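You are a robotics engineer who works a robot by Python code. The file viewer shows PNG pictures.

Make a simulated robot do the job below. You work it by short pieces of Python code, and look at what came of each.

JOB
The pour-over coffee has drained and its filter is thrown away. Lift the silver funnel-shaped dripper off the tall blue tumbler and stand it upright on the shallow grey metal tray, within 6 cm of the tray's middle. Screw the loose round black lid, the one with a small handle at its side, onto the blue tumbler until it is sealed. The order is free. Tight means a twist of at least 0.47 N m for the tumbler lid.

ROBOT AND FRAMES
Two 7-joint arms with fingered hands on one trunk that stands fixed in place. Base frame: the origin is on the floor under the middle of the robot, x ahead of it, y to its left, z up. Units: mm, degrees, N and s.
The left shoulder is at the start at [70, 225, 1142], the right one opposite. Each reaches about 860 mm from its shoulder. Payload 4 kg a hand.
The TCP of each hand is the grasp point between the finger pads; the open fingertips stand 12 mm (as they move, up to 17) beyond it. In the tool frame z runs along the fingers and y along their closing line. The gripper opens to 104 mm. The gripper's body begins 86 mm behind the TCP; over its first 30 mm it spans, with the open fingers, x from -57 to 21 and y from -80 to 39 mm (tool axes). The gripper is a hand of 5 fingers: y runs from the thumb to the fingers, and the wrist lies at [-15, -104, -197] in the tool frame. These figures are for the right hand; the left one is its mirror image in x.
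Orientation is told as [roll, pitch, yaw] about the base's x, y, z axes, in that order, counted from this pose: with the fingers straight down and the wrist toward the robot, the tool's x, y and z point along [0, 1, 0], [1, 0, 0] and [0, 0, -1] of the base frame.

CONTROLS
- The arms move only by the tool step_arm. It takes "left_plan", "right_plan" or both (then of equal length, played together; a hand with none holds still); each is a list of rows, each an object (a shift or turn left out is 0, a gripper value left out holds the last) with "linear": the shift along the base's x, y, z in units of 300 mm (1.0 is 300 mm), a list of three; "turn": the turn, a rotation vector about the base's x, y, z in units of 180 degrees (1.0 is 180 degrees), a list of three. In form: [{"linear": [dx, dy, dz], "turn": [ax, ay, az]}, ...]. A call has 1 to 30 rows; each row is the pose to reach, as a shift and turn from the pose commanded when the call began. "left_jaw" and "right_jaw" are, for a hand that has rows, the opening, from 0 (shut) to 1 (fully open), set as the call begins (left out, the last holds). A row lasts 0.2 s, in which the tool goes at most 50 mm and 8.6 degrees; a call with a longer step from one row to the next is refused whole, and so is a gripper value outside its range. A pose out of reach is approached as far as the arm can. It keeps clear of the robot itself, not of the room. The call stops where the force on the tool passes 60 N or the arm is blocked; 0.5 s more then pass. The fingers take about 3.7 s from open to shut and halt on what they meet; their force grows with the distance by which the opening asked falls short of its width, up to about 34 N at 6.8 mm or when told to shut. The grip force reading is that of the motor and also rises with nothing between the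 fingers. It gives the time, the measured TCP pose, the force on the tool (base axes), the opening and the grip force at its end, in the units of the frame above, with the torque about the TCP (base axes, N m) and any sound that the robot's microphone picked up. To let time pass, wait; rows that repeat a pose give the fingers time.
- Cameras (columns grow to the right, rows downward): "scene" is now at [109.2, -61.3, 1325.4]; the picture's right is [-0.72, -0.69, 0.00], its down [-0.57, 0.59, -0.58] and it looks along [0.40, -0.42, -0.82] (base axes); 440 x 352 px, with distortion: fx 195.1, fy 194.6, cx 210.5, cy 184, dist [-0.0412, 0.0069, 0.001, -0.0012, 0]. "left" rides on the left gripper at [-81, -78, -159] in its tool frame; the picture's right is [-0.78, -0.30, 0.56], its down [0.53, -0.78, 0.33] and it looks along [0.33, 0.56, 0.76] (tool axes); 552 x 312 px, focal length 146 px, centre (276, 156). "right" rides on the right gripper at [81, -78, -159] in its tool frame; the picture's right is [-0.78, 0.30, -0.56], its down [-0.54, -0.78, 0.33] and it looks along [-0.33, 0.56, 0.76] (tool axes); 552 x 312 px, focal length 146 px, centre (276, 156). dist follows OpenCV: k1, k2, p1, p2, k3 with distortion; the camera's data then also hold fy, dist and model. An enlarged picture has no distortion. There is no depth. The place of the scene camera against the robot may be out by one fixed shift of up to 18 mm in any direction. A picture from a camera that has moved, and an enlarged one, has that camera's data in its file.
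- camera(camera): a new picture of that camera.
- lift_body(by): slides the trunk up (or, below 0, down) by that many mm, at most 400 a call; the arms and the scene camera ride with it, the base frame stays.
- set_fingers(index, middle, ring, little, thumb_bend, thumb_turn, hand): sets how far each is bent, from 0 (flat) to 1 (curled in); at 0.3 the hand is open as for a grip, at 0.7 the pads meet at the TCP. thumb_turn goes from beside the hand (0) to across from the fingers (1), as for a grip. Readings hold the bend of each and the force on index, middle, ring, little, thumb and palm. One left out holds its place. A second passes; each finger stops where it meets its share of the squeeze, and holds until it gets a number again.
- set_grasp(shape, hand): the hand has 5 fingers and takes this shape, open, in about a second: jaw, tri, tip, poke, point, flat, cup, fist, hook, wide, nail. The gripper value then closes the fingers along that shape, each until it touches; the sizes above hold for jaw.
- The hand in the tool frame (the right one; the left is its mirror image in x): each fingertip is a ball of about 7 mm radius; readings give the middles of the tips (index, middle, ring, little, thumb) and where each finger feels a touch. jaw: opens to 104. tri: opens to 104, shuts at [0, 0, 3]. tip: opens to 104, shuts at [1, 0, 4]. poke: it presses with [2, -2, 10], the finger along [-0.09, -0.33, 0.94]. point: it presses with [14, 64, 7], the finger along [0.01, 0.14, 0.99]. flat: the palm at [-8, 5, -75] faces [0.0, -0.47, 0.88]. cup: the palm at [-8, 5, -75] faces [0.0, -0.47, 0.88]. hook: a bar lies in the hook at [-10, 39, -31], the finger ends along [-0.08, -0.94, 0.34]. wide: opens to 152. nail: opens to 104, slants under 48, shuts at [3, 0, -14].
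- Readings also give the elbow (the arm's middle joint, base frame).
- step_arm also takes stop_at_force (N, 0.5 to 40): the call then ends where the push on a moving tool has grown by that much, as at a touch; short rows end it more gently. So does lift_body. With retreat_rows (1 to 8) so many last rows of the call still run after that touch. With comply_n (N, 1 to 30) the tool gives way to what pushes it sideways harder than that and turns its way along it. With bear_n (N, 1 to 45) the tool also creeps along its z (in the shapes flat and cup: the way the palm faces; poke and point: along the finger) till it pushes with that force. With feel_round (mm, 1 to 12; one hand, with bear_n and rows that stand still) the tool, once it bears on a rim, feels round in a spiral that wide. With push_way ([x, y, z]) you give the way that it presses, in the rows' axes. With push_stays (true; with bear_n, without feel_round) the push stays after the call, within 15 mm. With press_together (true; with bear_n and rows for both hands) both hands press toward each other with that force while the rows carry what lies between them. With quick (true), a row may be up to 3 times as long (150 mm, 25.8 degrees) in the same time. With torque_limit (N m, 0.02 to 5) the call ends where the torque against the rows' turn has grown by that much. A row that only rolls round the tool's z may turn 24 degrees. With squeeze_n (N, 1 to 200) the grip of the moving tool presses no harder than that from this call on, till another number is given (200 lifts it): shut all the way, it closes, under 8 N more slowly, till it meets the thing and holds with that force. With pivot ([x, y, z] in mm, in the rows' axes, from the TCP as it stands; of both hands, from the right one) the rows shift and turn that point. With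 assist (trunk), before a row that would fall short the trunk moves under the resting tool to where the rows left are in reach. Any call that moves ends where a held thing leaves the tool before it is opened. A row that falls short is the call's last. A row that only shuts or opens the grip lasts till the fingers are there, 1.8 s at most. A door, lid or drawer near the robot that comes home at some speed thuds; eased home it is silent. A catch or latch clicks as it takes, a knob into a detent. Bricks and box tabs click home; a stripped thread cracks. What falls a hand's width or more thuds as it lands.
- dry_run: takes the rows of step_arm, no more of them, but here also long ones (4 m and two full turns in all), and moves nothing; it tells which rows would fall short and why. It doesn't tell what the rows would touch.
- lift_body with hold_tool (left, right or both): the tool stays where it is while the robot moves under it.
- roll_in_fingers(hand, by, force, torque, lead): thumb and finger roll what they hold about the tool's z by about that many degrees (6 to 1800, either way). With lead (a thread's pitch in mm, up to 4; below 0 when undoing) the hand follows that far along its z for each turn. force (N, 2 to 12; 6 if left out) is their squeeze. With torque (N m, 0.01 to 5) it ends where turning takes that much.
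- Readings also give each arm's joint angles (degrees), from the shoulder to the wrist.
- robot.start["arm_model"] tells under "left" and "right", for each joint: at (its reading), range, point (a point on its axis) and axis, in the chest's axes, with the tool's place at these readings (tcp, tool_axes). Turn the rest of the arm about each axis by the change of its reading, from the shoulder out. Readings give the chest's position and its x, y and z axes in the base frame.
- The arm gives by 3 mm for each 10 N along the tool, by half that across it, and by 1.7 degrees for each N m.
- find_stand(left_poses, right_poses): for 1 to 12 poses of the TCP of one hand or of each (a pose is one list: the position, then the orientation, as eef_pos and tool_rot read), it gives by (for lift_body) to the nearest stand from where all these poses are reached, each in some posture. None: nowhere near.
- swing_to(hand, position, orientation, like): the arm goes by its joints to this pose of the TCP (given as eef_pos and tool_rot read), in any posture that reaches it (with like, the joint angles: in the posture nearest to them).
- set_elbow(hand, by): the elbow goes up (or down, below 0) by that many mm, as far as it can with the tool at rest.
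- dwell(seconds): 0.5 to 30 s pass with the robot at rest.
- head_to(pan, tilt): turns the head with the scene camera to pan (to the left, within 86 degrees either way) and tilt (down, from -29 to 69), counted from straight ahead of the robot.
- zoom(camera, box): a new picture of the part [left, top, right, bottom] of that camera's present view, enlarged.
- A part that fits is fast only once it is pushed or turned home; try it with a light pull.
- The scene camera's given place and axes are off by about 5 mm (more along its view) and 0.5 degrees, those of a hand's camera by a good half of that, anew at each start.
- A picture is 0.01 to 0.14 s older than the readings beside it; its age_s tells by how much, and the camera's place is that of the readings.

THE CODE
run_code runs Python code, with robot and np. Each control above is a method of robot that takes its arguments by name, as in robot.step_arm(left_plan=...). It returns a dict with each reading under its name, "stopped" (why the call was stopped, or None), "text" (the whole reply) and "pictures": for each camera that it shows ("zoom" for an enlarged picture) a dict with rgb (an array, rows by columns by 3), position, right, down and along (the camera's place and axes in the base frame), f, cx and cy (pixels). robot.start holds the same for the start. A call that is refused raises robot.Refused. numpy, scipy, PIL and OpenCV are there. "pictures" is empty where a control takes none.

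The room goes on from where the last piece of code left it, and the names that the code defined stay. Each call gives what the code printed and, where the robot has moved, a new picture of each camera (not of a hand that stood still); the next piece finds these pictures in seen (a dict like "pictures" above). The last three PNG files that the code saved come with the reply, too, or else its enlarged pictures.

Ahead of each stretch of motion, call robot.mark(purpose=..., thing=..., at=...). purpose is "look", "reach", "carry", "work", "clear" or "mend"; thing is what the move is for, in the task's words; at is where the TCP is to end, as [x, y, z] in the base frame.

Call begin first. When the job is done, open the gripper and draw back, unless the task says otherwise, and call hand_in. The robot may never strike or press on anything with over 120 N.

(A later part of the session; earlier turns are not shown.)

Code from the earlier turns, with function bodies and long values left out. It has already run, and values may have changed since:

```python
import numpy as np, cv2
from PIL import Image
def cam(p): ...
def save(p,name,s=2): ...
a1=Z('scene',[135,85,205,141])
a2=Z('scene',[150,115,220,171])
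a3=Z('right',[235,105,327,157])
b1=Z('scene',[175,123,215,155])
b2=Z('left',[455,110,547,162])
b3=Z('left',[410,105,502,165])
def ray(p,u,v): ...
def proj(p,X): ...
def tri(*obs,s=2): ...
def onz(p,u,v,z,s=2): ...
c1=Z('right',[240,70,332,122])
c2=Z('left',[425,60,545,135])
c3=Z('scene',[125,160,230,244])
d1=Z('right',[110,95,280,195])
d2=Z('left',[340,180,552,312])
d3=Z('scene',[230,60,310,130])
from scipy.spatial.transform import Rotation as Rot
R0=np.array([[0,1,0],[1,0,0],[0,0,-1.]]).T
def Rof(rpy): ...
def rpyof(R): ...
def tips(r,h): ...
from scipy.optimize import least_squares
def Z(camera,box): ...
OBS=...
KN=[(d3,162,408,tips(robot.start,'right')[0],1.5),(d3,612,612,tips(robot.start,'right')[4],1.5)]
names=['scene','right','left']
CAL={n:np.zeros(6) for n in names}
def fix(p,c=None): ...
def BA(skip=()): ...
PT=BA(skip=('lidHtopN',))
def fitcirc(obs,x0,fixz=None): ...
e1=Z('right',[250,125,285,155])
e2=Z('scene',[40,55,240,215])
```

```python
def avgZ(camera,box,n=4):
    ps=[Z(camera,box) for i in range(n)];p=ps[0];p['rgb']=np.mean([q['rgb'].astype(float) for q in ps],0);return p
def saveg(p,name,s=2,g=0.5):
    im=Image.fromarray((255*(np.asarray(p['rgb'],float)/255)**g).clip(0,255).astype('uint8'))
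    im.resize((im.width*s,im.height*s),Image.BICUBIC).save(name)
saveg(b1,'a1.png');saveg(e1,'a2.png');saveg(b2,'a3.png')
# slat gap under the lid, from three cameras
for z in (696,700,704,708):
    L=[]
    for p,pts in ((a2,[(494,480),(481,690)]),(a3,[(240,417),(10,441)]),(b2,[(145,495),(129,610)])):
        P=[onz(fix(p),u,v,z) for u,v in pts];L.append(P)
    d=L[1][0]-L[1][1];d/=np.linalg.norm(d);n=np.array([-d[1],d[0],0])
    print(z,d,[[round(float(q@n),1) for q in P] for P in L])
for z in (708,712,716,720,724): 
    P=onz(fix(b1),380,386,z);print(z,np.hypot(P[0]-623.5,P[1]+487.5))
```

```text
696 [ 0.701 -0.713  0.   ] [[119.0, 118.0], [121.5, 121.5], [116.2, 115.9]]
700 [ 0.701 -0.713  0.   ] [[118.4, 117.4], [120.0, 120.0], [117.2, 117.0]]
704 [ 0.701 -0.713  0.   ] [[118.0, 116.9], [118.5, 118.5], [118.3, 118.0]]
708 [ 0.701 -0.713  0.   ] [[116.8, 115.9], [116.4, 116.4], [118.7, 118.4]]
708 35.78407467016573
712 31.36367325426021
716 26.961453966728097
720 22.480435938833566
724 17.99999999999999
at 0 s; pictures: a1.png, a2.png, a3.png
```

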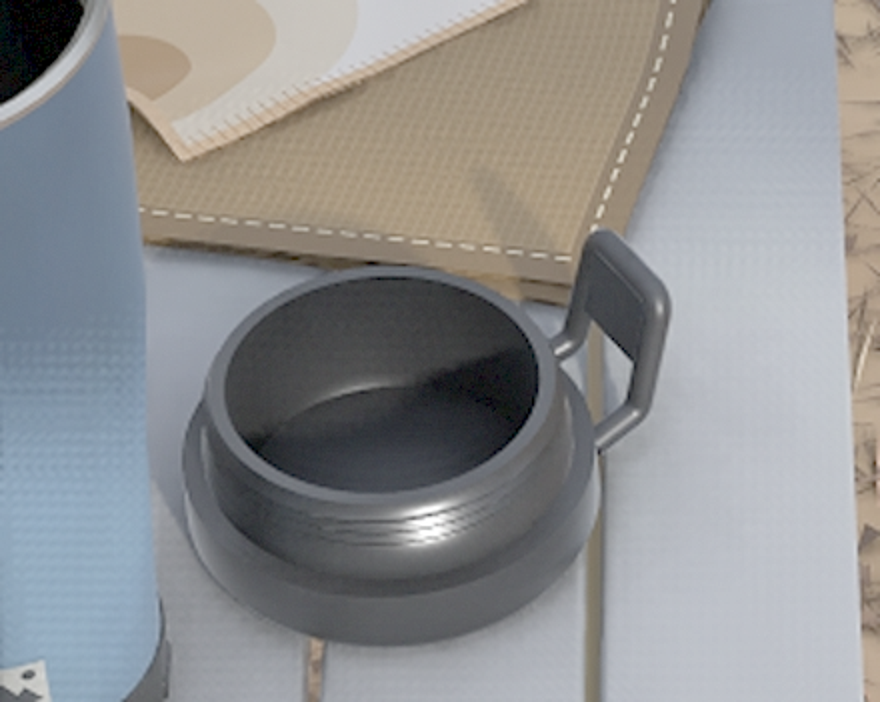

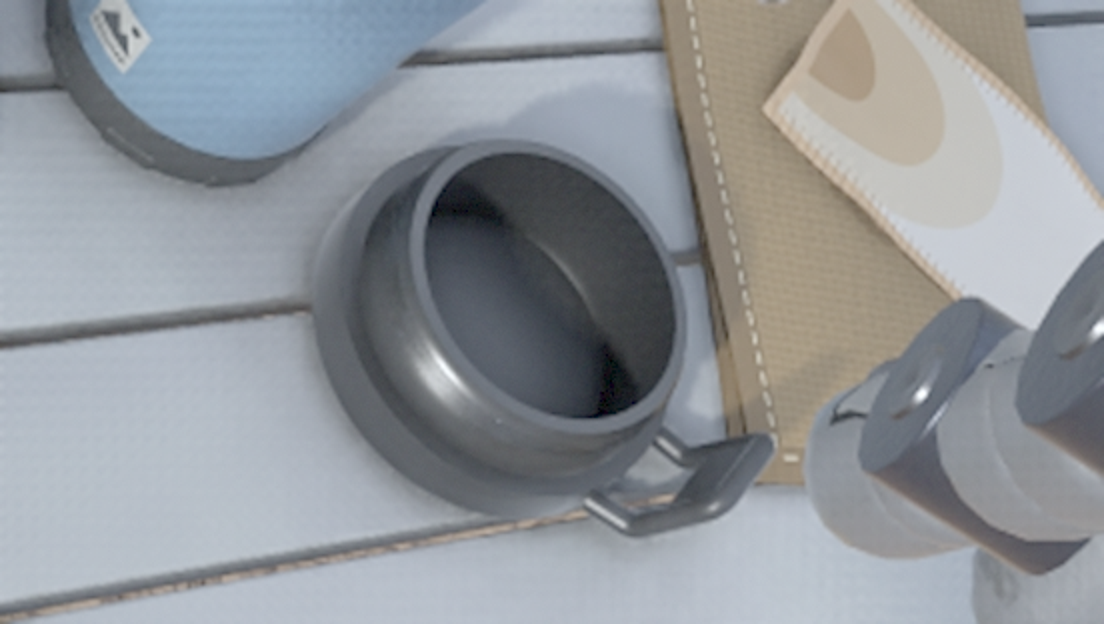

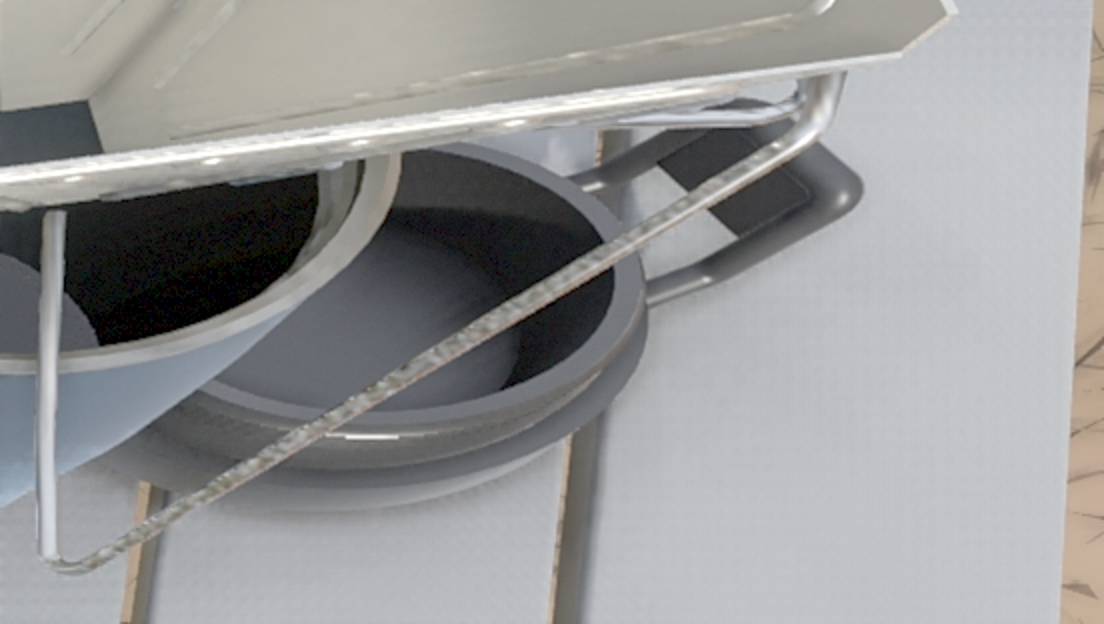

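```python
TZ=704.5
print('cup rim',fitcirc([(a1,[(63,600),(100,535),(190,513),(260,530),(288,575),(250,632),(160,657),(90,640)]),(c1,[(220,240),(175,265),(163,310),(190,370),(270,262)])],[725,-350,780,37]))
print('press base',fitcirc([(e2,[(338,484),(370,492),(405,482),(423,458)])],[720,-230,705,45],fixz=TZ))
print('puck base',fitcirc([(e2,[(235,450),(265,463),(295,455),(309,440)])],[780,-170,705,45],fixz=TZ))
S=dict(robot.start['pictures']['scene']);S['name']='scene'
for n,(u,v) in {'edge0':(2,241),'edge1':(130,240),'bottle':(45,214),'bottle2':(33,219),'bag':(58,182)}.items(): print(n,onz(fix(S),u,v,TZ,s=1))
def side(hand,phi,tilt=0):
    z=np.array([np.cos(np.radians(phi))*np.cos(np.radians(tilt)),np.sin(np.radians(phi))*np.cos(np.radians(tilt)),-np.sin(np.radians(tilt))])
    y=np.array([np.sin(np.radians(phi)),-np.cos(np.radians(phi)),0])*(1 if hand=='right' else -1)
    return np.array([np.cross(y,z),y,z]).T
for phi in (-75,-90,-100):
    print(phi,robot.find_stand(left_poses=[[643,-399,812]+list(rpyof(side('left',phi)))])['text'])
f1=Z('scene',[230,0,400,136]);saveg(f1,'a1.png',g=.7)
f2=Z('left',[190,110,370,250]);saveg(f2,'a2.png',g=.7)
f3=Z('left',[240,20,552,312]);saveg(f3,'a3.png',g=.8)
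```

```text
cup rim (array([ 765.4, -365.3,  782.3,   39.1]), np.float64(3.13))
press base (array([-674803.3,  281165.3,     705. ,  731822.2]), np.float64(13.24))
puck base (array([-497455.3,  390484. ,     705. ,  633193.4]), np.float64(14.47))
edge0 [761.2 264.2 704.5]
edge1 [453.1 -45.9 704.5]
bottle [759.  120.6 704.5]
bottle2 [770.2 159.5 704.5]
bag [870.9  29.1 704.5]
-75 by: None
-90 by: None
-100 by: None
at 0 s; pictures: scene, a1.png, a2.png, a3.png
```

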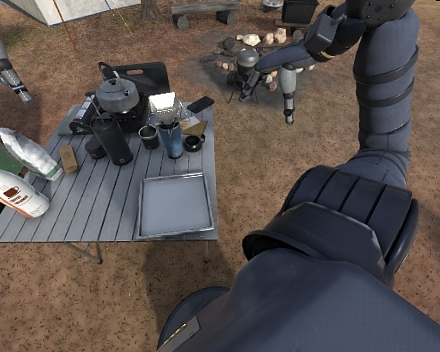

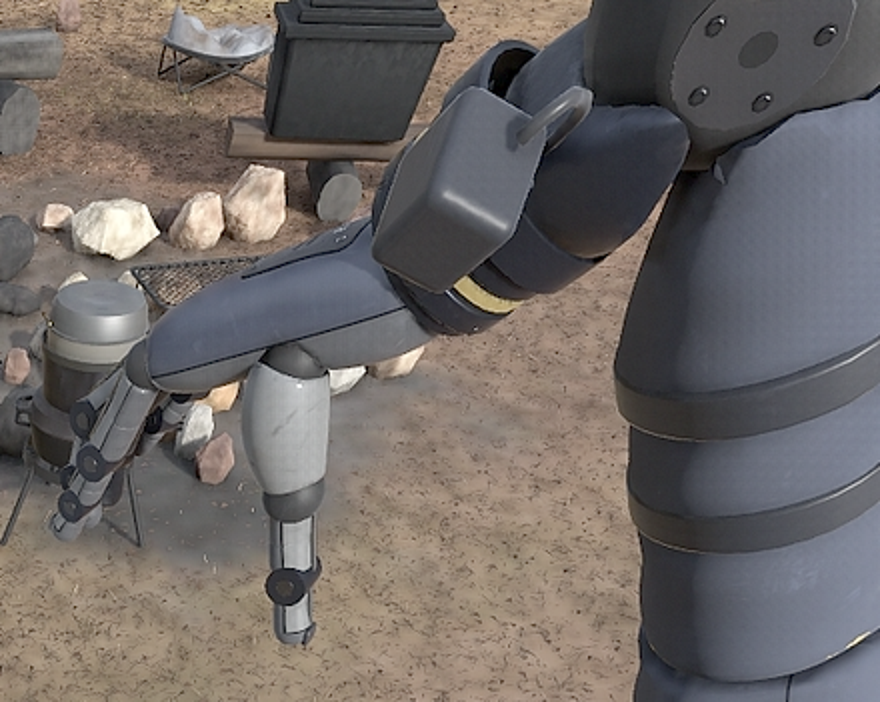

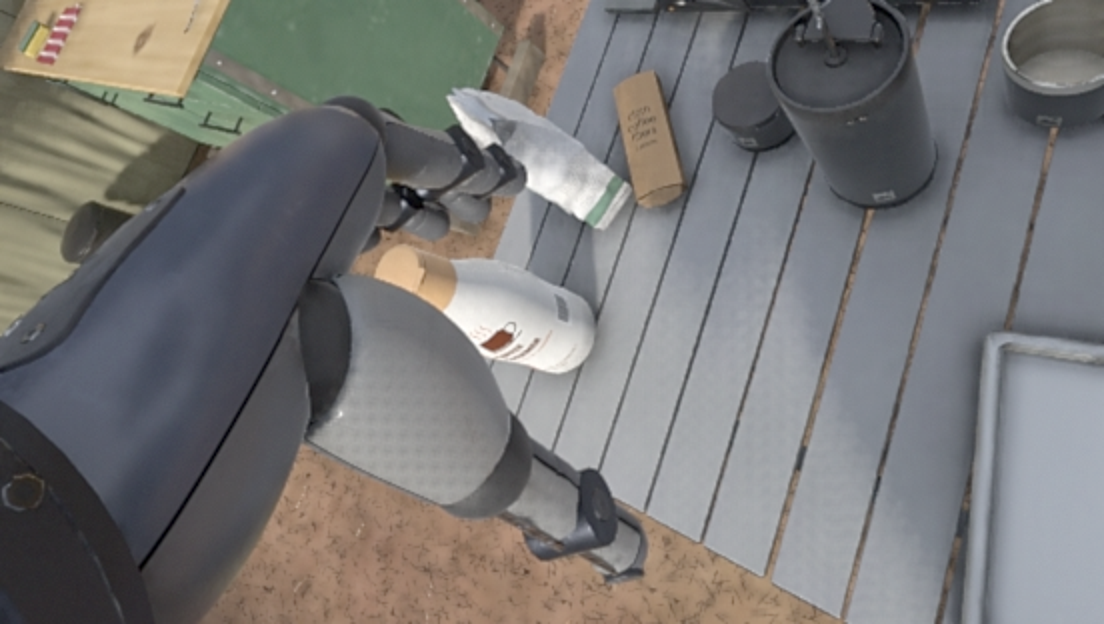

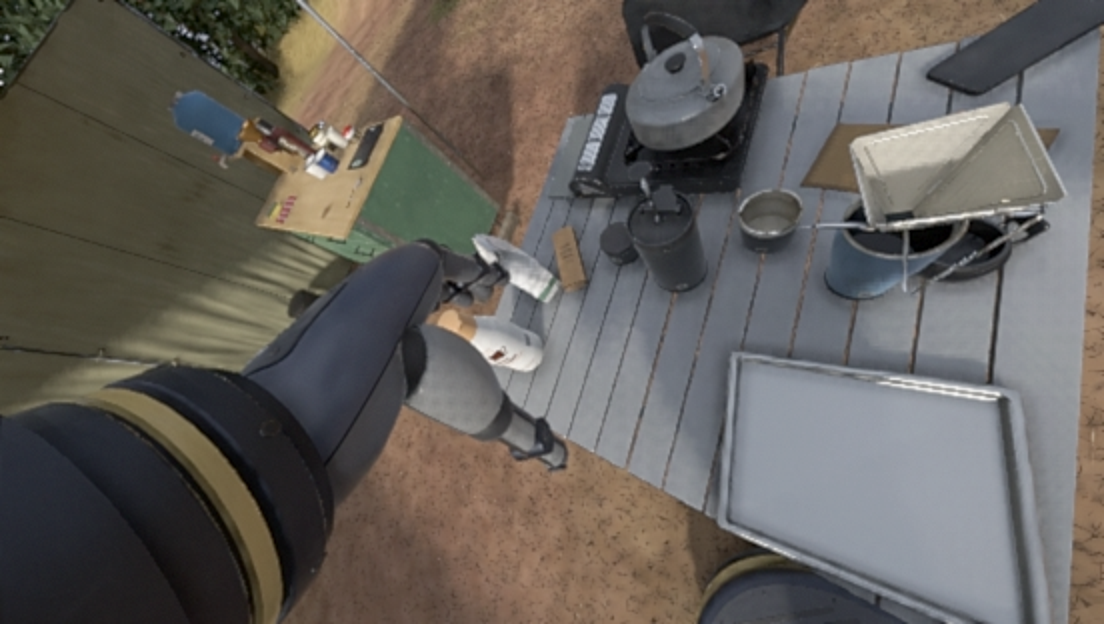

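```python
AM=robot.start['arm_model']
def rod(a,t):
    K=np.array([[0,-a[2],a[1]],[a[2],0,-a[0]],[-a[1],a[0],0]]);return np.eye(3)+np.sin(t)*K+(1-np.cos(t))*K@K
MM={h:dict(at=np.array(AM[h]['at']),rng=np.array(AM[h]['range']),pt=np.array(AM[h]['point']),ax=np.array(AM[h]['axis'])/np.linalg.norm(AM[h]['axis'],axis=1)[:,None],tcp=np.array(AM[h]['tcp']),R=np.array(AM[h]['tool_axes']).T) for h in ('left','right')}
def fk(h,q,cz=1141.7,jac=False):
    m=MM[h];R=np.eye(3);t=np.array([0.9,0.1,cz]);P=[];A=[]
    for i in range(7):
        P.append(R@m['pt'][i]+t);A.append(R@m['ax'][i])
        Ri=rod(m['ax'][i],np.radians(q[i]-m['at'][i]));t=t+R@(m['pt'][i]-Ri@m['pt'][i]);R=R@Ri
    p=R@m['tcp']+t;P=np.array(P);A=np.array(A)
    if jac: return p,R@m['R'],P,np.r_[np.cross(A,p-P).T,A.T*200]
    return p,R@m['R'],P
def ik(h,p,R,q0,cz=1141.7,n=60,mid=0.03):
    m=MM[h];q=np.array(q0,float);lo,hi=m['rng'].T;lo=lo+2;hi=hi-2
    for it in range(n):
        pp,RR,P,J=fk(h,q,cz,True);e=np.r_[p-pp,Rot.from_matrix(R@RR.T).as_rotvec()*200]
        u=(2*q-lo-hi)/(hi-lo);g=-mid*u**7*(it<n-10)
        W=np.ones(7)
        for k in range(3):
            Jw=J*W;Ji=Jw.T@np.linalg.inv(Jw@Jw.T+25*np.eye(6));dq=Ji@e+(np.eye(7)-Ji@Jw)@(g*W)
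            bad=((q<=lo+1e-6)&(dq<0))|((q>=hi-1e-6)&(dq>0))
            if not (bad&(W>0)).any(): break
            W[bad]=0
        dq=np.degrees(dq*W);dq*=min(1,15/max(1e-9,np.abs(dq).max()));q=np.clip(q+dq,lo,hi)
    pp,RR,P=fk(h,q,cz);return q,np.linalg.norm(np.r_[p-pp,Rot.from_matrix(R@RR.T).as_rotvec()*200]),P
print('press',onz(fix(e2),370,492,TZ),onz(fix(e2),423,458,TZ),tri((fix(e2),228,180),(fix(f3),640,170)),tri((fix(e2),295,303),(fix(f2),835,57)))
qL=np.array(robot.start['left_joint angles']);qR=np.array(robot.start['right_joint angles'])
for cz in (1142,1250):
  for W in ([535,-50,890],):
    for sgn in (1,-1):
        q=qL.copy()
        for yaw in range(0,sgn*260,sgn*20):
            q,e,P=ik('left',np.array(W,float),Rof([0,0,yaw]),q,cz);print(cz,yaw,q.round(0),round(e,1),P[3].round(0))
            if e>3:break
```

```text
press [ 757.4 -195.   704.5] [ 758.8 -257.5  704.5] (array([ 795.3, -226.8, 1001. ]), [array([-0.1, -0.5,  0. ]), array([ 0.1,  0.5, -0. ])]) (array([ 790.5, -225.1,  895.8]), [array([ 0.1,  0.4, -0. ]), array([-0.1, -0.4,  0. ])])
1142 0 [  94.   10. -104.   99. -126.   78.  -84.] 0.0 [ 398.  265. 1159.]
1142 20 [  96.    3. -106.   93. -120.   88.  -66.] 0.0 [ 400.  226. 1170.]
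1142 40 [  98.   -3. -109.   84. -110.   94.  -52.] 0.0 [ 397.  187. 1180.]
1142 60 [  99.  -10. -111.   73.  -98.  100.  -40.] 0.0 [ 390.  152. 1183.]
1142 80 [  98.  -15. -114.   60.  -88.  104.  -29.] 0.0 [ 383.  123. 1176.]
1142 100 [  95.  -19. -115.   46.  -79.  110.  -20.] 0.0 [ 376.   99. 1161.]
1142 120 [  93.  -21. -115.   35.  -71.  113.   -7.] 5.2 [ 372.   90. 1149.]
1142 0 [  94.   10. -104.   99. -126.   78.  -84.] 0.0 [ 398.  265. 1159.]
1142 -20 [  94.   16. -105.  101. -126.   64. -102.] 0.0 [ 393.  297. 1162.]
1142 -40 [  95.   20. -106.  100. -118.   49. -127.] 0.0 [ 387.  320. 1164.]
1142 -60 [  95.   21. -107.   95.  -97.   39. -161.] 0.0 [ 384.  327. 1166.]
1142 -80 [ 111.   33. -120.   98.  -96.   31. -170.] 175.8 [ 343.  388. 1235.]
1250 0 [  83.    8. -111.   92. -138.   71.  -79.] 0.0 [ 397.  251. 1203.]
1250 20 [  83.    1. -111.   86. -131.   83.  -64.] 0.0 [ 398.  215. 1203.]
1250 40 [  83.   -5. -111.   77. -123.   91.  -51.] 0.0 [ 394.  179. 1201.]
1250 60 [  82.  -11. -111.   65. -114.   97.  -40.] 0.0 [ 387.  145. 1197.]
1250 80 [  80.  -16. -110.   51. -105.  102.  -30.] 0.0 [ 376.  115. 1190.]
1250 100 [  71.  -21.  -90.   34. -121.  113.  -25.] 0.8 [ 355.   88. 1151.]
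1250 120 [  74.  -21.  -97.   28. -102.  110.   -9.] 15.1 [ 360.   88. 1165.]
1250 0 [  83.    8. -111.   92. -138.   71.  -79.] 0.0 [ 397.  251. 1203.]
1250 -20 [  84.   13. -112.   95. -139.   57.  -96.] 0.0 [ 394.  281. 1209.]
1250 -40 [  85.   17. -113.   93. -131.   41. -120.] 0.0 [ 390.  302. 1215.]
1250 -60 [  91.   15. -121.   88. -105.   24. -154.] 0.0 [ 394.  295. 1246.]
1250 -80 [ 103.    4. -145.   82. -162.  -13.  -95.] 12.1 [ 396.  235. 1307.]
at 0 s; pictures: none, as the robot has not moved
```

```python
def totool(p,u,v,r,h,xp):
    o,d=ray(fix(p),u/2,v/2);R=Rof(r[h+'_tool_rot']);o=R.T@(o-np.array(r[h+'_eef_pos']));d=R.T@d
    return (o+d*(xp-o[0])/d[0]).round(1)
for n,(u,v,xp) in {'th tip':(612,612,0),'th IP':(601,528,9),'th MCP':(617,345,0),'th base':(618,90,0),'ix tip':(162,408,6),'DIP':(166,367,15),'PIP':(208,277,17),'MCP':(325,80,12)}.items(): print(n,totool(d3,u,v,robot.start,'right',xp))
from scipy.spatial.transform import Slerp
last=robot.start
CMD={h:(np.array(last[h+'_eef_pos'],float),Rof(last[h+'_tool_rot'])) for h in ('left','right')}
def meas(h,r=None):
    r=r or last;return np.array(r[h+'_eef_pos'],float),Rof(r[h+'_tool_rot'])
def path(start,wps,v=42,w=7.5,n=None,smooth=0.12):
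    """poses along rounded waypoints, eased in and out; wps: (pos,R[,slow factor])"""
    P=[start[0]]+[np.array(x[0],float) for x in wps];Rs=[start[1]]+[x[1] for x in wps]
    d=[max(np.linalg.norm(P[i+1]-P[i])/v,np.degrees(Rot.from_matrix(Rs[i+1]@Rs[i].T).magnitude())/w,1e-3)*(wps[i][2] if len(wps[i])>2 else 1) for i in range(len(wps))]
    T=np.r_[0,np.cumsum(d)];N=n or int(np.ceil(T[-1]+2))
    sp=np.minimum(1,np.minimum(np.arange(1,N+1),np.arange(N,0,-1))/3.);s=np.cumsum(sp)/sp.sum()*T[-1];s=np.minimum(s,T[-1])
    sl=Slerp(T,Rot.from_matrix(Rs));P=np.array(P);out=[]
    for t in s:
        hw=min(1.2,t,T[-1]-t);ts=np.clip(t+np.linspace(-hw,hw,7),0,T[-1])
        out.append((np.array([np.interp(ts,T,P[:,k]).mean() for k in range(3)]),sl(ts).mean().as_matrix()))
    return out
def rows(h,poses):
    p0,R0_=CMD[h]
    return [{'linear':((p-p0)/300).tolist(),'turn':(Rot.from_matrix(R@R0_.T).as_rotvec()/np.pi).tolist()} for p,R in poses]
def show(r,hs=('left','right')):
    print('t',r.get('clock'),'stopped:',r['stopped'],'| chest',r.get('chest position'),[l for l in r['text'].split('\n') if 'sound' in l.lower() or 'heard' in l.lower()])
    for h in hs:
        print(' ',h,r[h+'_eef_pos'],r[h+'_tool_rot'],'F',r[h+'_contact_force'],'M',r[h+'_moment'],'w',r[h+'_gripper_width'],'g',r[h+'_gripper_force'],'ff',r[h+'_finger forces'])
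        print('     q',r[h+'_joint angles'],'elb',r[h+'_elbow'],'tips',r[h+'_fingertips'])
def play(left=None,right=None,dry=False,**kw):
    global last
    pl={h:x for h,x in (('left',left),('right',right)) if x is not None}
    N=max(len(x) for x in pl.values());pl={h:x+[x[-1]]*(N-len(x)) for h,x in pl.items()}
    a={h+'_plan':rows(h,x) for h,x in pl.items()}
    if dry:
        r=robot.dry_run(**a);print(N,'rows:',r['text']);return r
    r=robot.step_arm(**a,**kw);last=r
    for h,x in pl.items():
        CMD[h]=x[-1] if (not r['stopped'] and 'bear_n' not in kw and 'comply_n' not in kw) else meas(h)
    show(r,tuple(pl));return r
def P_(h,*wps,**k): return path(CMD[h],list(wps),**k)
DR=np.array([643.5,-398.8]);
Rd=Rof([0,0,-29.6])
pa=P_('right',([600,-400,1040],Rd),([*DR,1000],Rd))
play(right=pa,dry=True)
play(right=P_('right',([600,-400,1040],Rd),([*DR,1000],Rd),([*DR,945],Rd)),dry=True)
print(robot.find_stand(right_poses=[[*DR,945,0,0,-29.6],[449,-255,780,0,0,0],[624,-488,733,0,0,10],[643,-399,812]+list(rpyof(side('right',30,15))),[530,-60,812]+list(rpyof(side('right',50,15)))])['text'])
```

```text
th tip [ -0.  -57.7   2.8]
th IP [  9.  -52.3 -19.2]
th MCP [ -0.  -39.5 -48.6]
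th base [  0.  -24.2 -89.6]
ix tip [ 6.  58.3  3. ]
DIP [ 15.   52.7 -13.1]
PIP [ 17.   44.  -37.4]
MCP [ 12.   28.  -79.3]
11 rows: every row is in reach
right fingertips at the last pose, as now bent (base frame): [[696.0, -421.0, 997.0], [689.0, -437.0, 996.0], [680.0, -451.0, 1000.0], [671.0, -463.0, 1019.0], [591.0, -369.0, 998.0]]
13 rows: every row is in reach
right fingertips at the last pose, as now bent (base frame): [[696.0, -421.0, 942.0], [689.0, -437.0, 941.0], [680.0, -451.0, 945.0], [671.0, -463.0, 964.0], [591.0, -369.0, 943.0]]
by: -100.0
at 0 s; pictures: scene
```

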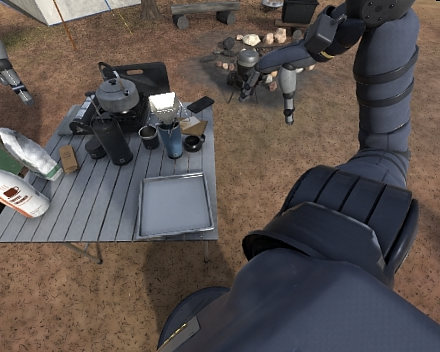

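```python
Rd=Rof([0,-22,-29.6])
G=np.array([603.7,-375.8,960.9])+Rd[:,2]*18+Rd[:,0]*11
pre=G-Rd[:,2]*60
print(G,pre)
pa=P_('right',(pre-Rd[:,2]*20,Rd),(G,Rd,2.2))
r=play(right=pa,dry=True)
if 'every row is in reach' in r['text']:
    robot.mark(purpose='reach',thing='silver funnel-shaped dripper',at=G.tolist())
    r=play(right=pa,right_jaw=0.4)
    print(r['text'])
    g1=Z('scene',[125,70,215,142]);save(g1,'a1.png')
    g2=Z('right',[200,110,380,250]);save(g2,'a2.png')
    g3=Z('left',[400,55,552,175]);save(g3,'a3.png')
```

```text
[ 614.996 -369.566  944.211] [ 595.453 -358.464  999.842]
14 rows: every row is in reach
right fingertips at the last pose, as now bent (base frame): [[665.0, -391.0, 963.0], [658.0, -406.0, 962.0], [648.0, -420.0, 966.0], [633.0, -429.0, 983.0], [567.0, -342.0, 920.0]]
t 3.4 stopped: None | chest [1.0, 0.2, 1141.9] []
  right [613.8, -369.6, 943.2] [0.2, -21.9, -29.8] F [-0.5, -0.1, -0.5] M [-0.01, 0.01, 0.0] w 41.7 g 0.1 ff [0.0, 0.0, 0.0, 0.0, 0.1, 0.0]
     q [-56.5, 128.9, 35.3, 110.2, 33.4, -62.8, 112.6] elb [262.2, -473.0, 1248.2] tips [[6.2, 27.6, 3.4], [-10.4, 27.5, 3.8], [-27.2, 28.8, -0.6], [-42.8, 29.8, -12.8], [-0.2, -28.7, 2.9]]
clock: 3.4
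left_eef_pos: [606.7, -73.9, 1151.0]
left_tool_rot: [0.1, 0.1, 0.0]
left_contact_force: [-0.1, -0.2, 0.0]
left_moment: [0.01, 0.01, 0.01]
left_gripper_width: 103.5
left_gripper_force: 0.0
left_shape: jaw
left_bend: [0.3, 0.3, 0.3, 0.3, 0.3, 0.97]
left_finger forces: [0.0, 0.1, 0.0, 0.0, 0.1, 0.0]
left_fingertips: [[-5.8, 58.5, 2.9], [11.2, 58.8, 4.0], [28.2, 59.6, -0.1], [42.4, 56.9, -18.8], [0.3, -59.0, 2.1]]
left_joint angles: [112.1, 1.3, -84.3, 66.6, -105.7, 88.9, -115.3]
left_elbow: [377.8, 213.5, 1269.4]
right_eef_pos: [613.8, -369.6, 943.2]
right_tool_rot: [0.2, -21.9, -29.8]
right_contact_force: [-0.5, -0.1, -0.5]
right_moment: [-0.01, 0.01, 0.0]
right_gripper_width: 41.7
right_gripper_force: 0.1
right_shape: jaw
right_bend: [0.54, 0.54, 0.54, 0.54, 0.55, 1.0]
right_finger forces: [0.0, 0.0, 0.0, 0.0, 0.1, 0.0]
right_fingertips: [[6.2, 27.6, 3.4], [-10.4, 27.5, 3.8], [-27.2, 28.8, -0.6], [-42.8, 29.8, -12.8], [-0.2, -28.7, 2.9]]
right_joint angles: [-56.5, 128.9, 35.3, 110.2, 33.4, -62.8, 112.6]
right_elbow: [262.2, -473.0, 1248.2]
right joints allow a turn about the tool's z of: [70.0, -170.0]
trunk travel left (down, up): [-637.0, 303.0]
chest position: [1.0, 0.2, 1141.9]
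chest axes: [[1.0, 0.0, -0.0002], [0.0, 1.0, 0.0001], [0.0002, -0.0001, 1.0]]
head pan, tilt: [-46.0, 54.7]
at 3 s; pictures: scene, right, a1.png, a2.png, a3.png
```

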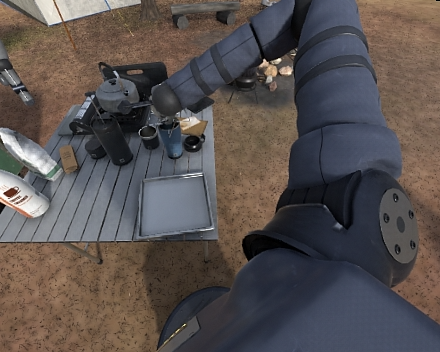

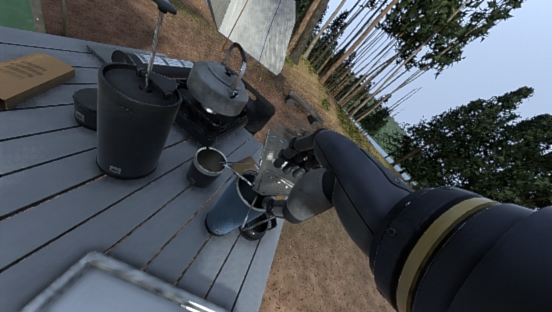

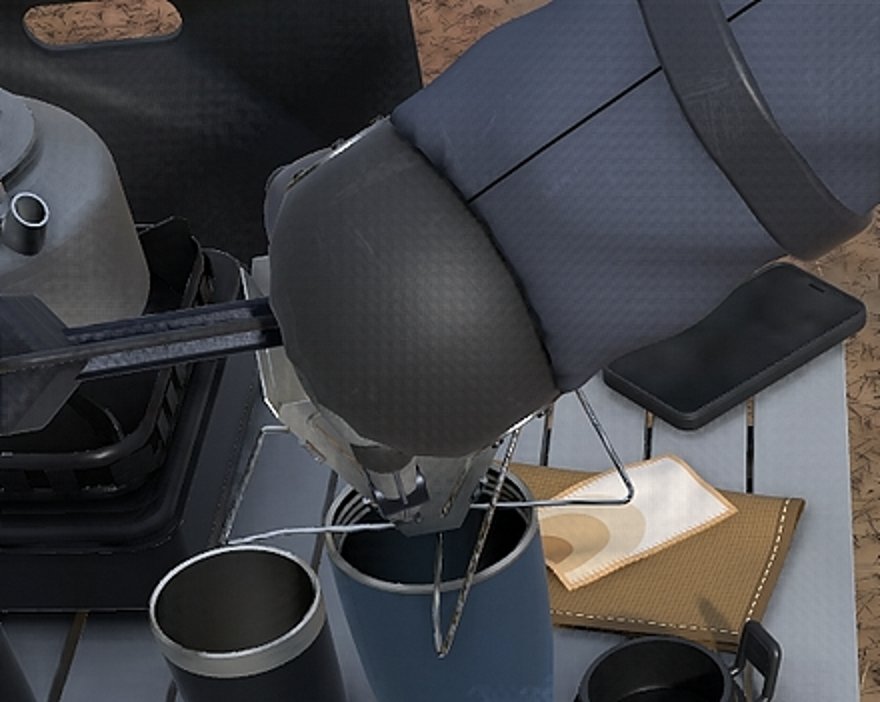

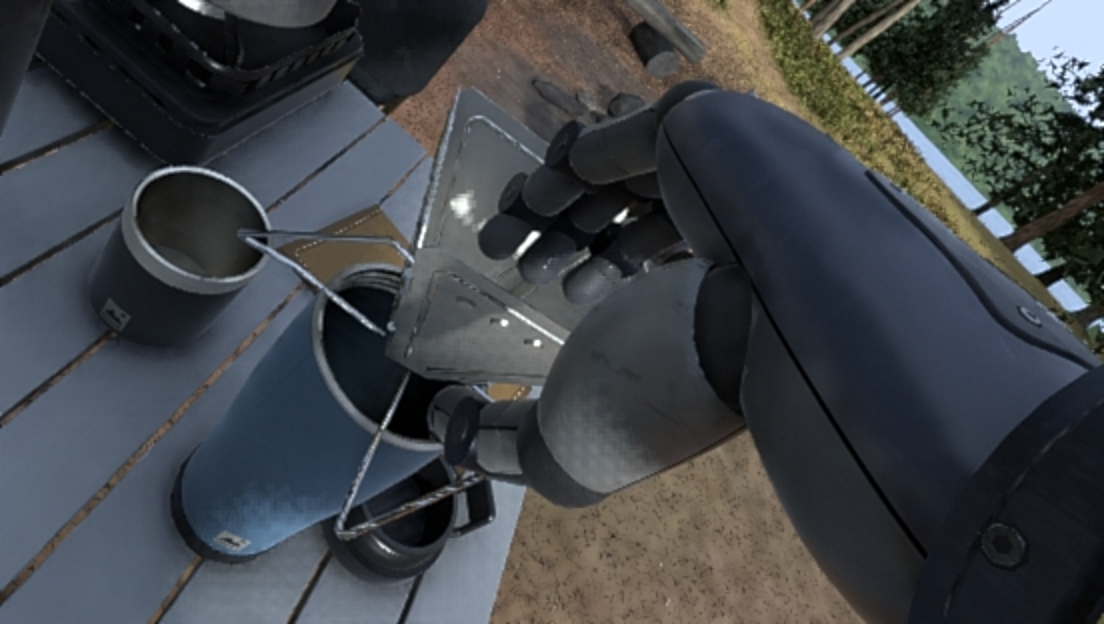

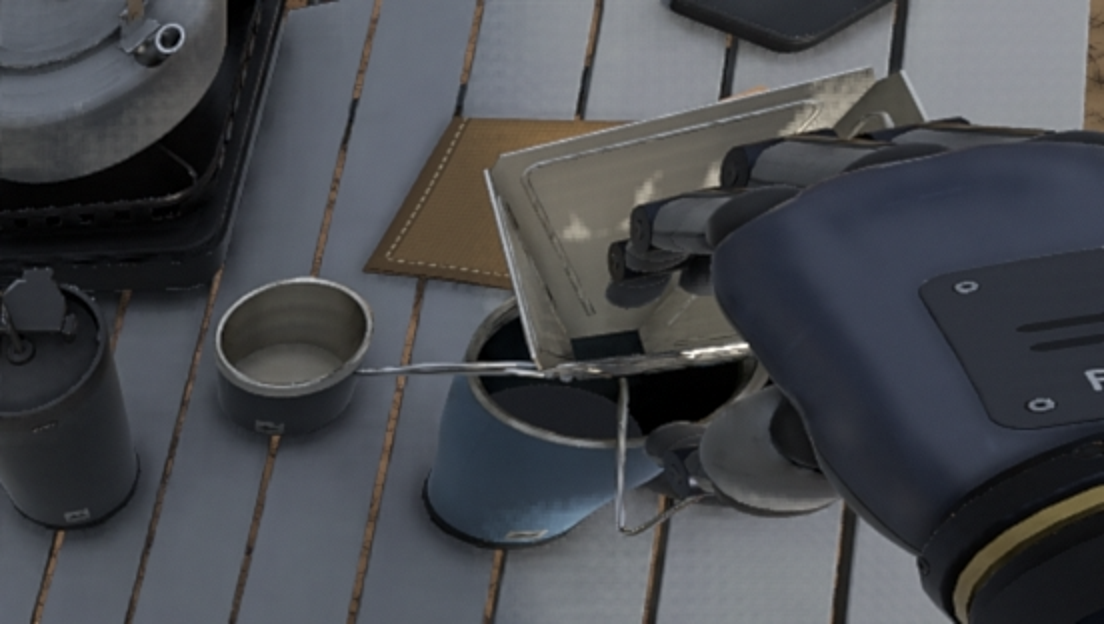

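```python
for k,uv in {'L1':(338,535),'L3':(240,234),'logo':(232,542)}.items():
    print(k,proj(fix(g2),PT[k])*2,uv);OBS[k].append((g2,*uv))
print(proj(fix(g2),tips(last,'right'))*2)
robot.mark(purpose='reach',thing='silver funnel-shaped dripper',at=G.tolist())
r=play(right=[CMD['right']]*2,right_jaw=0.0,squeeze_n=24)
g2b=Z('right',[200,110,380,250]);save(g2b,'a2.png')
g3=Z('left',[400,55,552,175]);save(g3,'a3.png')
print([l for l in r['text'].split('\n') if 'touch' in l])
```

```text
L1 [[346.654 536.509]] (338, 535)
L3 [[245.342 233.676]] (240, 234)
logo [[236.693 544.159]] (232, 542)
[[501.585 237.878]
 [539.627 264.825]
 [586.534 283.815]
 [646.638 296.199]
 [460.51  414.12 ]]
t 5.7 stopped: None | chest [1.0, 0.1, 1141.9] []
  right [613.7, -369.7, 943.3] [0.2, -21.9, -29.8] F [1.0, -0.3, 0.2] M [-0.04, 0.05, 0.04] w 0.0 g 24.2 ff [10.6, 7.0, 0.9, 0.3, 18.7, 0.0]
     q [-56.5, 128.9, 35.3, 110.3, 33.4, -62.8, 112.6] elb [262.2, -473.0, 1248.2] tips [[6.8, 5.9, 3.7], [-10.6, 4.3, 4.3], [-26.5, 5.1, -0.1], [-43.9, 3.2, -11.3], [0.0, -5.2, 2.7]]
['right_touch: [[6.9, 2.2, 3.4], [-11.9, -0.1, 4.1], [-27.1, -0.7, 0.2], -, [0.2, -0.1, 3.1]]']
at 6 s; pictures: scene, right, a2.png, a3.png
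```

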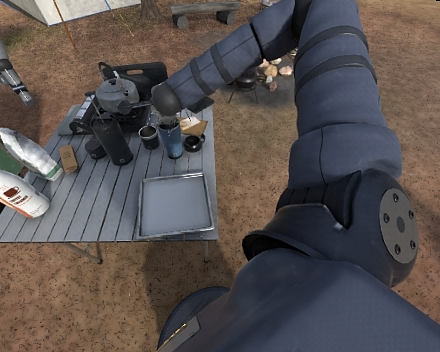

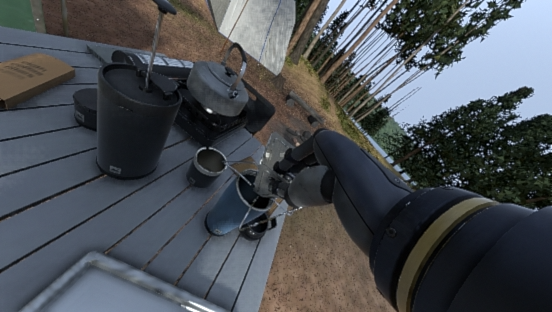

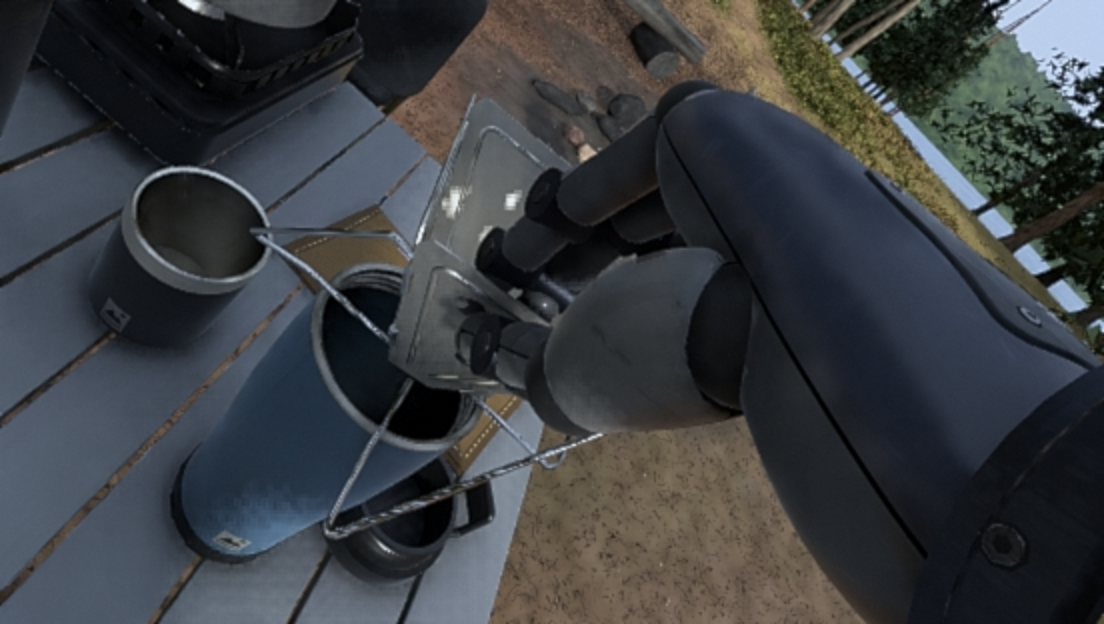

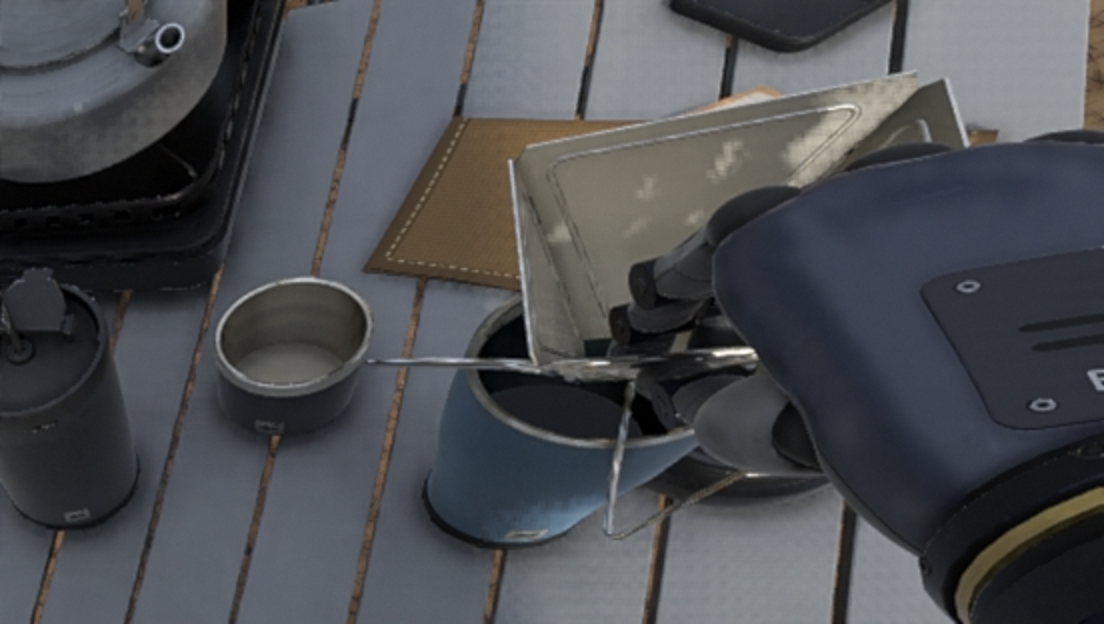

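```python
p0=CMD['right'][0]
def Rz(a): return Rot.from_euler('z',a,degrees=True).as_matrix()
for dy in (0,30,50):
    Rt=Rz(dy)@Rd; T=np.array([449,-252,0])-Rz(dy)@np.array([27,-31.6,0])
    mid=p0+(T-p0)*0.62
    pa=P_('right',(p0+[0,0,45],Rd,2.5),([mid[0],mid[1],980],Rz(dy*.6)@Rd,1.2),([T[0],T[1],850],Rt,1.2),([T[0],T[1],778],Rt,2))
    print(dy,T);play(right=pa,dry=True)
    q=np.array(last['right_joint angles'])
    for p,R in pa: q,e,P=ik('right',p,R,q,n=25)
    print(q.round(0),e,P[3])
```

```text
0 [ 422.  -220.4    0. ]
17 rows: right hand would fall short: row 12, 13, 14, 15, 16, 17 (row 12: joint 1, 2 at its end (1 is at the shoulder); short by 28.0 mm and 0.0 degrees; another posture of the arm reaches the last pose; with assist the robot looks for a place from which the rows are in reach)
right fingertips at the last pose, as now bent (base frame): [[431.0, -217.0, 776.0], [421.0, -232.0, 776.0], [412.0, -245.0, 780.0], [398.0, -256.0, 790.0], [419.0, -217.0, 773.0]]
[-64. 145.  19. 138.  20. -74. 154.] 74.80491731794018 [ 325.251 -408.54  1245.023]
30 [ 409.817 -238.134    0.   ]
17 rows: right hand would fall short: row 10, 11, 12, 13, 14, 15, 16, 17 (row 10: joint 4 at its end (1 is at the shoulder); short by 31.0 mm and 2.0 degrees; another posture of the arm reaches the last pose; with assist the robot looks for a place from which the rows are in reach)
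right fingertips at the last pose, as now bent (base frame): [[416.0, -230.0, 776.0], [415.0, -248.0, 776.0], [414.0, -264.0, 780.0], [408.0, -280.0, 790.0], [405.0, -236.0, 773.0]]
[-64. 145.   3. 138. -17. -68. 152.] 41.038704432525655 [ 322.775 -413.234 1242.603]
50 [ 407.438 -252.371    0.   ]
18 rows: right hand would fall short: row 17, 18 (row 17: joint 1 at its end (1 is at the shoulder); short by 9.0 mm and 0.0 degrees; another posture of the arm reaches the last pose; with assist the robot looks for a place from which the rows are in reach)
right fingertips at the last pose, as now bent (base frame): [[411.0, -242.0, 776.0], [416.0, -260.0, 776.0], [420.0, -275.0, 780.0], [420.0, -292.0, 790.0], [403.0, -252.0, 773.0]]
[-22.  70. -20. 131.  -9. -29.  66.] 2.7052766803922444e-13 [  43.393 -531.927 1022.98 ]
at 6 s; pictures: scene
```

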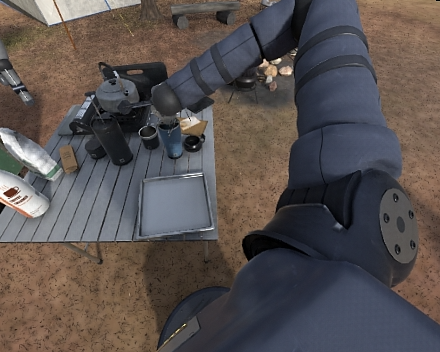

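```python
for dy,fr in ((55,.6),(60,.6),(60,.8),(70,.6),(70,.8),(80,.7)):
    Rt=Rz(dy)@Rd; T=np.array([449,-256,0])-Rz(dy)@np.array([27,-31.6,0])
    mid=p0+(T-p0)*0.62
    pa=P_('right',(p0+[0,0,45],Rd,2.5),([mid[0],mid[1],980],Rz(dy*fr)@Rd,1.2),([T[0],T[1],850],Rt,1.2),([T[0],T[1],776],Rt,2))
    print(dy,fr,T);r=play(right=pa,dry=True)
    q=np.array(last['right_joint angles'])
    for i,(p,R) in enumerate(pa):
        q,e,P=ik('right',p,R,q,n=25)
        if dy==60 and fr==.8: print('   ',q.round(0),round(e,1),P[3].round(0))
    print(q.round(0),e,P[3])
print(r.keys())
rng=np.random.default_rng(0)
def sols(h,p,R,cz=1141.7,n=40):
    out=[];m=MM[h]
    for i in range(n):
        q,e,P=ik(h,np.array(p,float),R,rng.uniform(*m['rng'].T),cz,n=70,mid=.1)
        if e<1: out.append((tuple(np.sign([q[1]-90,q[5]])),np.min(np.minimum(q-m['rng'][:,0],m['rng'][:,1]-q)),q.round(0),P[3].round(0)))
    best={}
    for k,mg,q,el in out:
        if k not in best or mg>best[k][0]: best[k]=(round(mg),q,el)
    return best
for n,p,R in (('lid',[624,-488,733],Rof([0,0,10])),('hand',[480,-130,1000],side('right',90)),('tum',[643,-399,812],side('right',30,15)),('W',[530,-60,812],side('right',50,15))):
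    print(n)
    for k,v in sols('right',p,R).items(): print('  ',v)
```

```text
55 0.6 [ 407.628 -259.992    0.   ]
18 rows: every row is in reach
right fingertips at the last pose, as now bent (base frame): [[410.0, -250.0, 774.0], [417.0, -266.0, 774.0], [423.0, -282.0, 778.0], [424.0, -299.0, 788.0], [403.0, -260.0, 771.0]]
[ -7.  80. -39. 128. -24. -23.  86.] 2.86890482812735e-13 [  78.038 -547.619 1071.644]
60 0.6 [ 408.134 -263.583    0.   ]
19 rows: every row is in reach
right fingertips at the last pose, as now bent (base frame): [[410.0, -253.0, 774.0], [418.0, -269.0, 774.0], [425.0, -284.0, 778.0], [428.0, -301.0, 788.0], [404.0, -264.0, 771.0]]
[  2.  83. -47. 126. -30. -16.  93.] 1.8620826161406904e-13 [  85.762 -550.306 1086.97 ]
60 0.8 [ 408.134 -263.583    0.   ]
21 rows: every row is in reach
right fingertips at the last pose, as now bent (base frame): [[410.0, -253.0, 774.0], [418.0, -269.0, 774.0], [425.0, -284.0, 778.0], [428.0, -301.0, 788.0], [404.0, -264.0, 771.0]]
    [-54. 130.  33. 110.  34. -62. 113.] 0.0 [ 259. -471. 1256.]
    [-52. 130.  32. 111.  36. -62. 112.] 0.0 [ 256. -469. 1265.]
    [-49. 130.  31. 111.  38. -61. 111.] 0.0 [ 249. -470. 1273.]
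    [-46. 129.  30. 113.  38. -60. 108.] 0.0 [ 238. -476. 1276.]
    [-44. 126.  29. 117.  36. -57. 106.] 0.0 [ 221. -487. 1275.]
    [-40. 122.  26. 120.  32. -53. 102.] 0.0 [ 201. -501. 1268.]
    [-36. 117.  23. 124.  30. -49.  98.] 0.0 [ 180. -514. 1259.]
    [-32. 113.  19. 126.  29. -44.  92.] 0.0 [ 159. -525. 1248.]
    [-26. 109.  14. 128.  30. -39.  85.] 0.0 [ 138. -535. 1235.]
    [-18. 106.   6. 130.  32. -34.  77.] 0.0 [ 118. -541. 1224.]
    [ -8. 104.  -4. 131.  35. -28.  70.] 0.0 [ 102. -545. 1219.]
    [ -1. 104. -13. 133.  33. -23.  67.] 0.0 [  92. -546. 1214.]
    [  4. 102. -22. 134.  28. -21.  67.] 0.0 [  85. -550. 1201.]
    [  9.  99. -33. 135.  18. -20.  70.] 0.0 [  81. -552. 1183.]
    [ 13.  97. -43. 136.   6. -18.  76.] 0.0 [  80. -554. 1169.]
    [ 15.  94. -50. 135.  -6. -17.  82.] 0.0 [  81. -555. 1154.]
    [ 15.  92. -55. 133. -16. -17.  88.] 0.0 [  83. -555. 1139.]
    [ 14.  89. -57. 131. -23. -17.  91.] 0.0 [  87. -554. 1124.]
    [ 13.  87. -57. 129. -28. -17.  94.] 0.0 [  89. -553. 1108.]
    [ 12.  85. -57. 127. -32. -17.  96.] 0.0 [  91. -552. 1098.]
    [ 11.  84. -57. 126. -33. -17.  97.] 0.0 [  91. -551. 1092.]
[ 11.  84. -57. 126. -33. -17.  97.] 2.5614117915616296e-13 [  91.137 -550.834 1092.086]
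70 0.6 [ 410.071 -270.564    0.   ]
20 rows: every row is in reach
right fingertips at the last pose, as now bent (base frame): [[410.0, -260.0, 774.0], [421.0, -274.0, 774.0], [430.0, -287.0, 778.0], [436.0, -304.0, 788.0], [406.0, -271.0, 771.0]]
[  1.  84. -44. 120. -71.  -1. 131.] 4.8700970461854525e-05 [  86.115 -551.174 1092.511]
70 0.8 [ 410.071 -270.564    0.   ]
22 rows: every row is in reach
right fingertips at the last pose, as now bent (base frame): [[410.0, -260.0, 774.0], [421.0, -274.0, 774.0], [430.0, -287.0, 778.0], [436.0, -304.0, 788.0], [406.0, -271.0, 771.0]]
[ 10.  85. -53. 120. -79.  -3. 140.] 0.00026651175864795477 [  90.467 -551.604 1097.131]
80 0.7 [ 413.192 -277.103    0.   ]
22 rows: every row is in reach
right fingertips at the last pose, as now bent (base frame): [[411.0, -266.0, 774.0], [425.0, -279.0, 774.0], [436.0, -290.0, 778.0], [444.0, -305.0, 788.0], [409.0, -278.0, 771.0]]
[-64. 110.   9. 114.  64.  24.   4.] 1.5347254705152532e-13 [ 183.924 -533.32  1176.219]
dict_keys(['stopped', 'text', 'every row is in reach', 'right fingertips at the last pose, as now bent (base frame)', 'pictures'])
lid
   (55, array([ 39.,  50., -35.,  57.,  72., -47., -22.]), array([ 221., -471.,  981.]))
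   (29, array([ 77.,   6., 113.,  57., 131.,  61.,  85.]), array([ 388., -275., 1062.]))
hand
   (25, array([  75.,   73., -104.,  119., -116.,  -22.,  -84.]), array([ 180., -535., 1107.]))
   (25, array([ 60.,  74., -87., 119.,  56.,  18., 102.]), array([ 169., -535., 1087.]))
   (7, array([-59., 130.,  14., 119.,  91.,  54.,  85.]), array([ 267., -473., 1237.]))
   (7, array([-59., 131.,  13., 119., -89., -55., -95.]), array([ 268., -472., 1238.]))
tum
   (53, array([  4.,  33.,  -4.,  87.,  -5., -15., 119.]), array([ 112., -402.,  866.]))
   (28, array([ 51.,  63., -91.,  87., 136.,  42.,  33.]), array([ 199., -511., 1037.]))
W
   (33, array([ -3.,  19., -33., 111., -37., -31., 133.]), array([  74., -323.,  826.]))
   (26, array([ 36.,  41., -84., 111., 138.,  60.,  -1.]), array([ 228., -425.,  931.]))
at 6 s; pictures: scene
```

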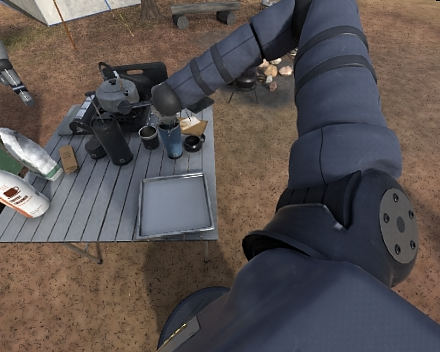

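```python
dy,fr=60,.65
Rt=Rz(dy)@Rd; T=np.array([449,-254,0])-Rz(dy)@np.array([27,-31.6,0])
mid=p0+(T-p0)*0.65
pa=P_('right',(p0+[0,0,45],Rd,3),([mid[0],mid[1],985],Rz(dy*fr)@Rd,1.3),([T[0],T[1],870],Rt,1.3),([T[0],T[1],808],Rt,2))
r=play(right=pa,dry=True)
if 'every row is in reach' in r['text']:
    robot.mark(purpose='carry',thing='silver funnel-shaped dripper',at=[T[0],T[1],779])
    r=play(right=pa)
    g1=Z('scene',[125,140,235,245]);save(g1,'a1.png')
    g2=Z('right',[200,110,380,250]);save(g2,'a2.png')
    g3=Z('left',[370,190,552,312]);save(g3,'a3.png')
```

```text
20 rows: every row is in reach
right fingertips at the last pose, as now bent (base frame): [[410.0, -251.0, 806.0], [418.0, -267.0, 806.0], [425.0, -282.0, 810.0], [428.0, -299.0, 820.0], [404.0, -262.0, 803.0]]
t 10.0 stopped: None | chest [1.7, -0.9, 1141.7] []
  right [407.6, -262.4, 808.6] [0.1, -21.9, 30.3] F [-0.1, 0.1, -1.5] M [0.03, 0.03, 0.01] w 0.0 g 24.0 ff [15.7, 7.9, 1.1, 0.0, 25.0, 0.0]
     q [-32.9, 68.8, 0.2, 130.4, 33.6, -20.0, 22.7] elb [20.3, -533.1, 1026.3] tips [[6.6, 7.8, 3.8], [-13.9, 4.1, 4.4], [-27.7, 2.6, -1.0], [-43.1, 1.9, -12.5], [1.1, -3.4, 2.5]]
at 10 s; pictures: scene, right, a1.png, a2.png, a3.png
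```

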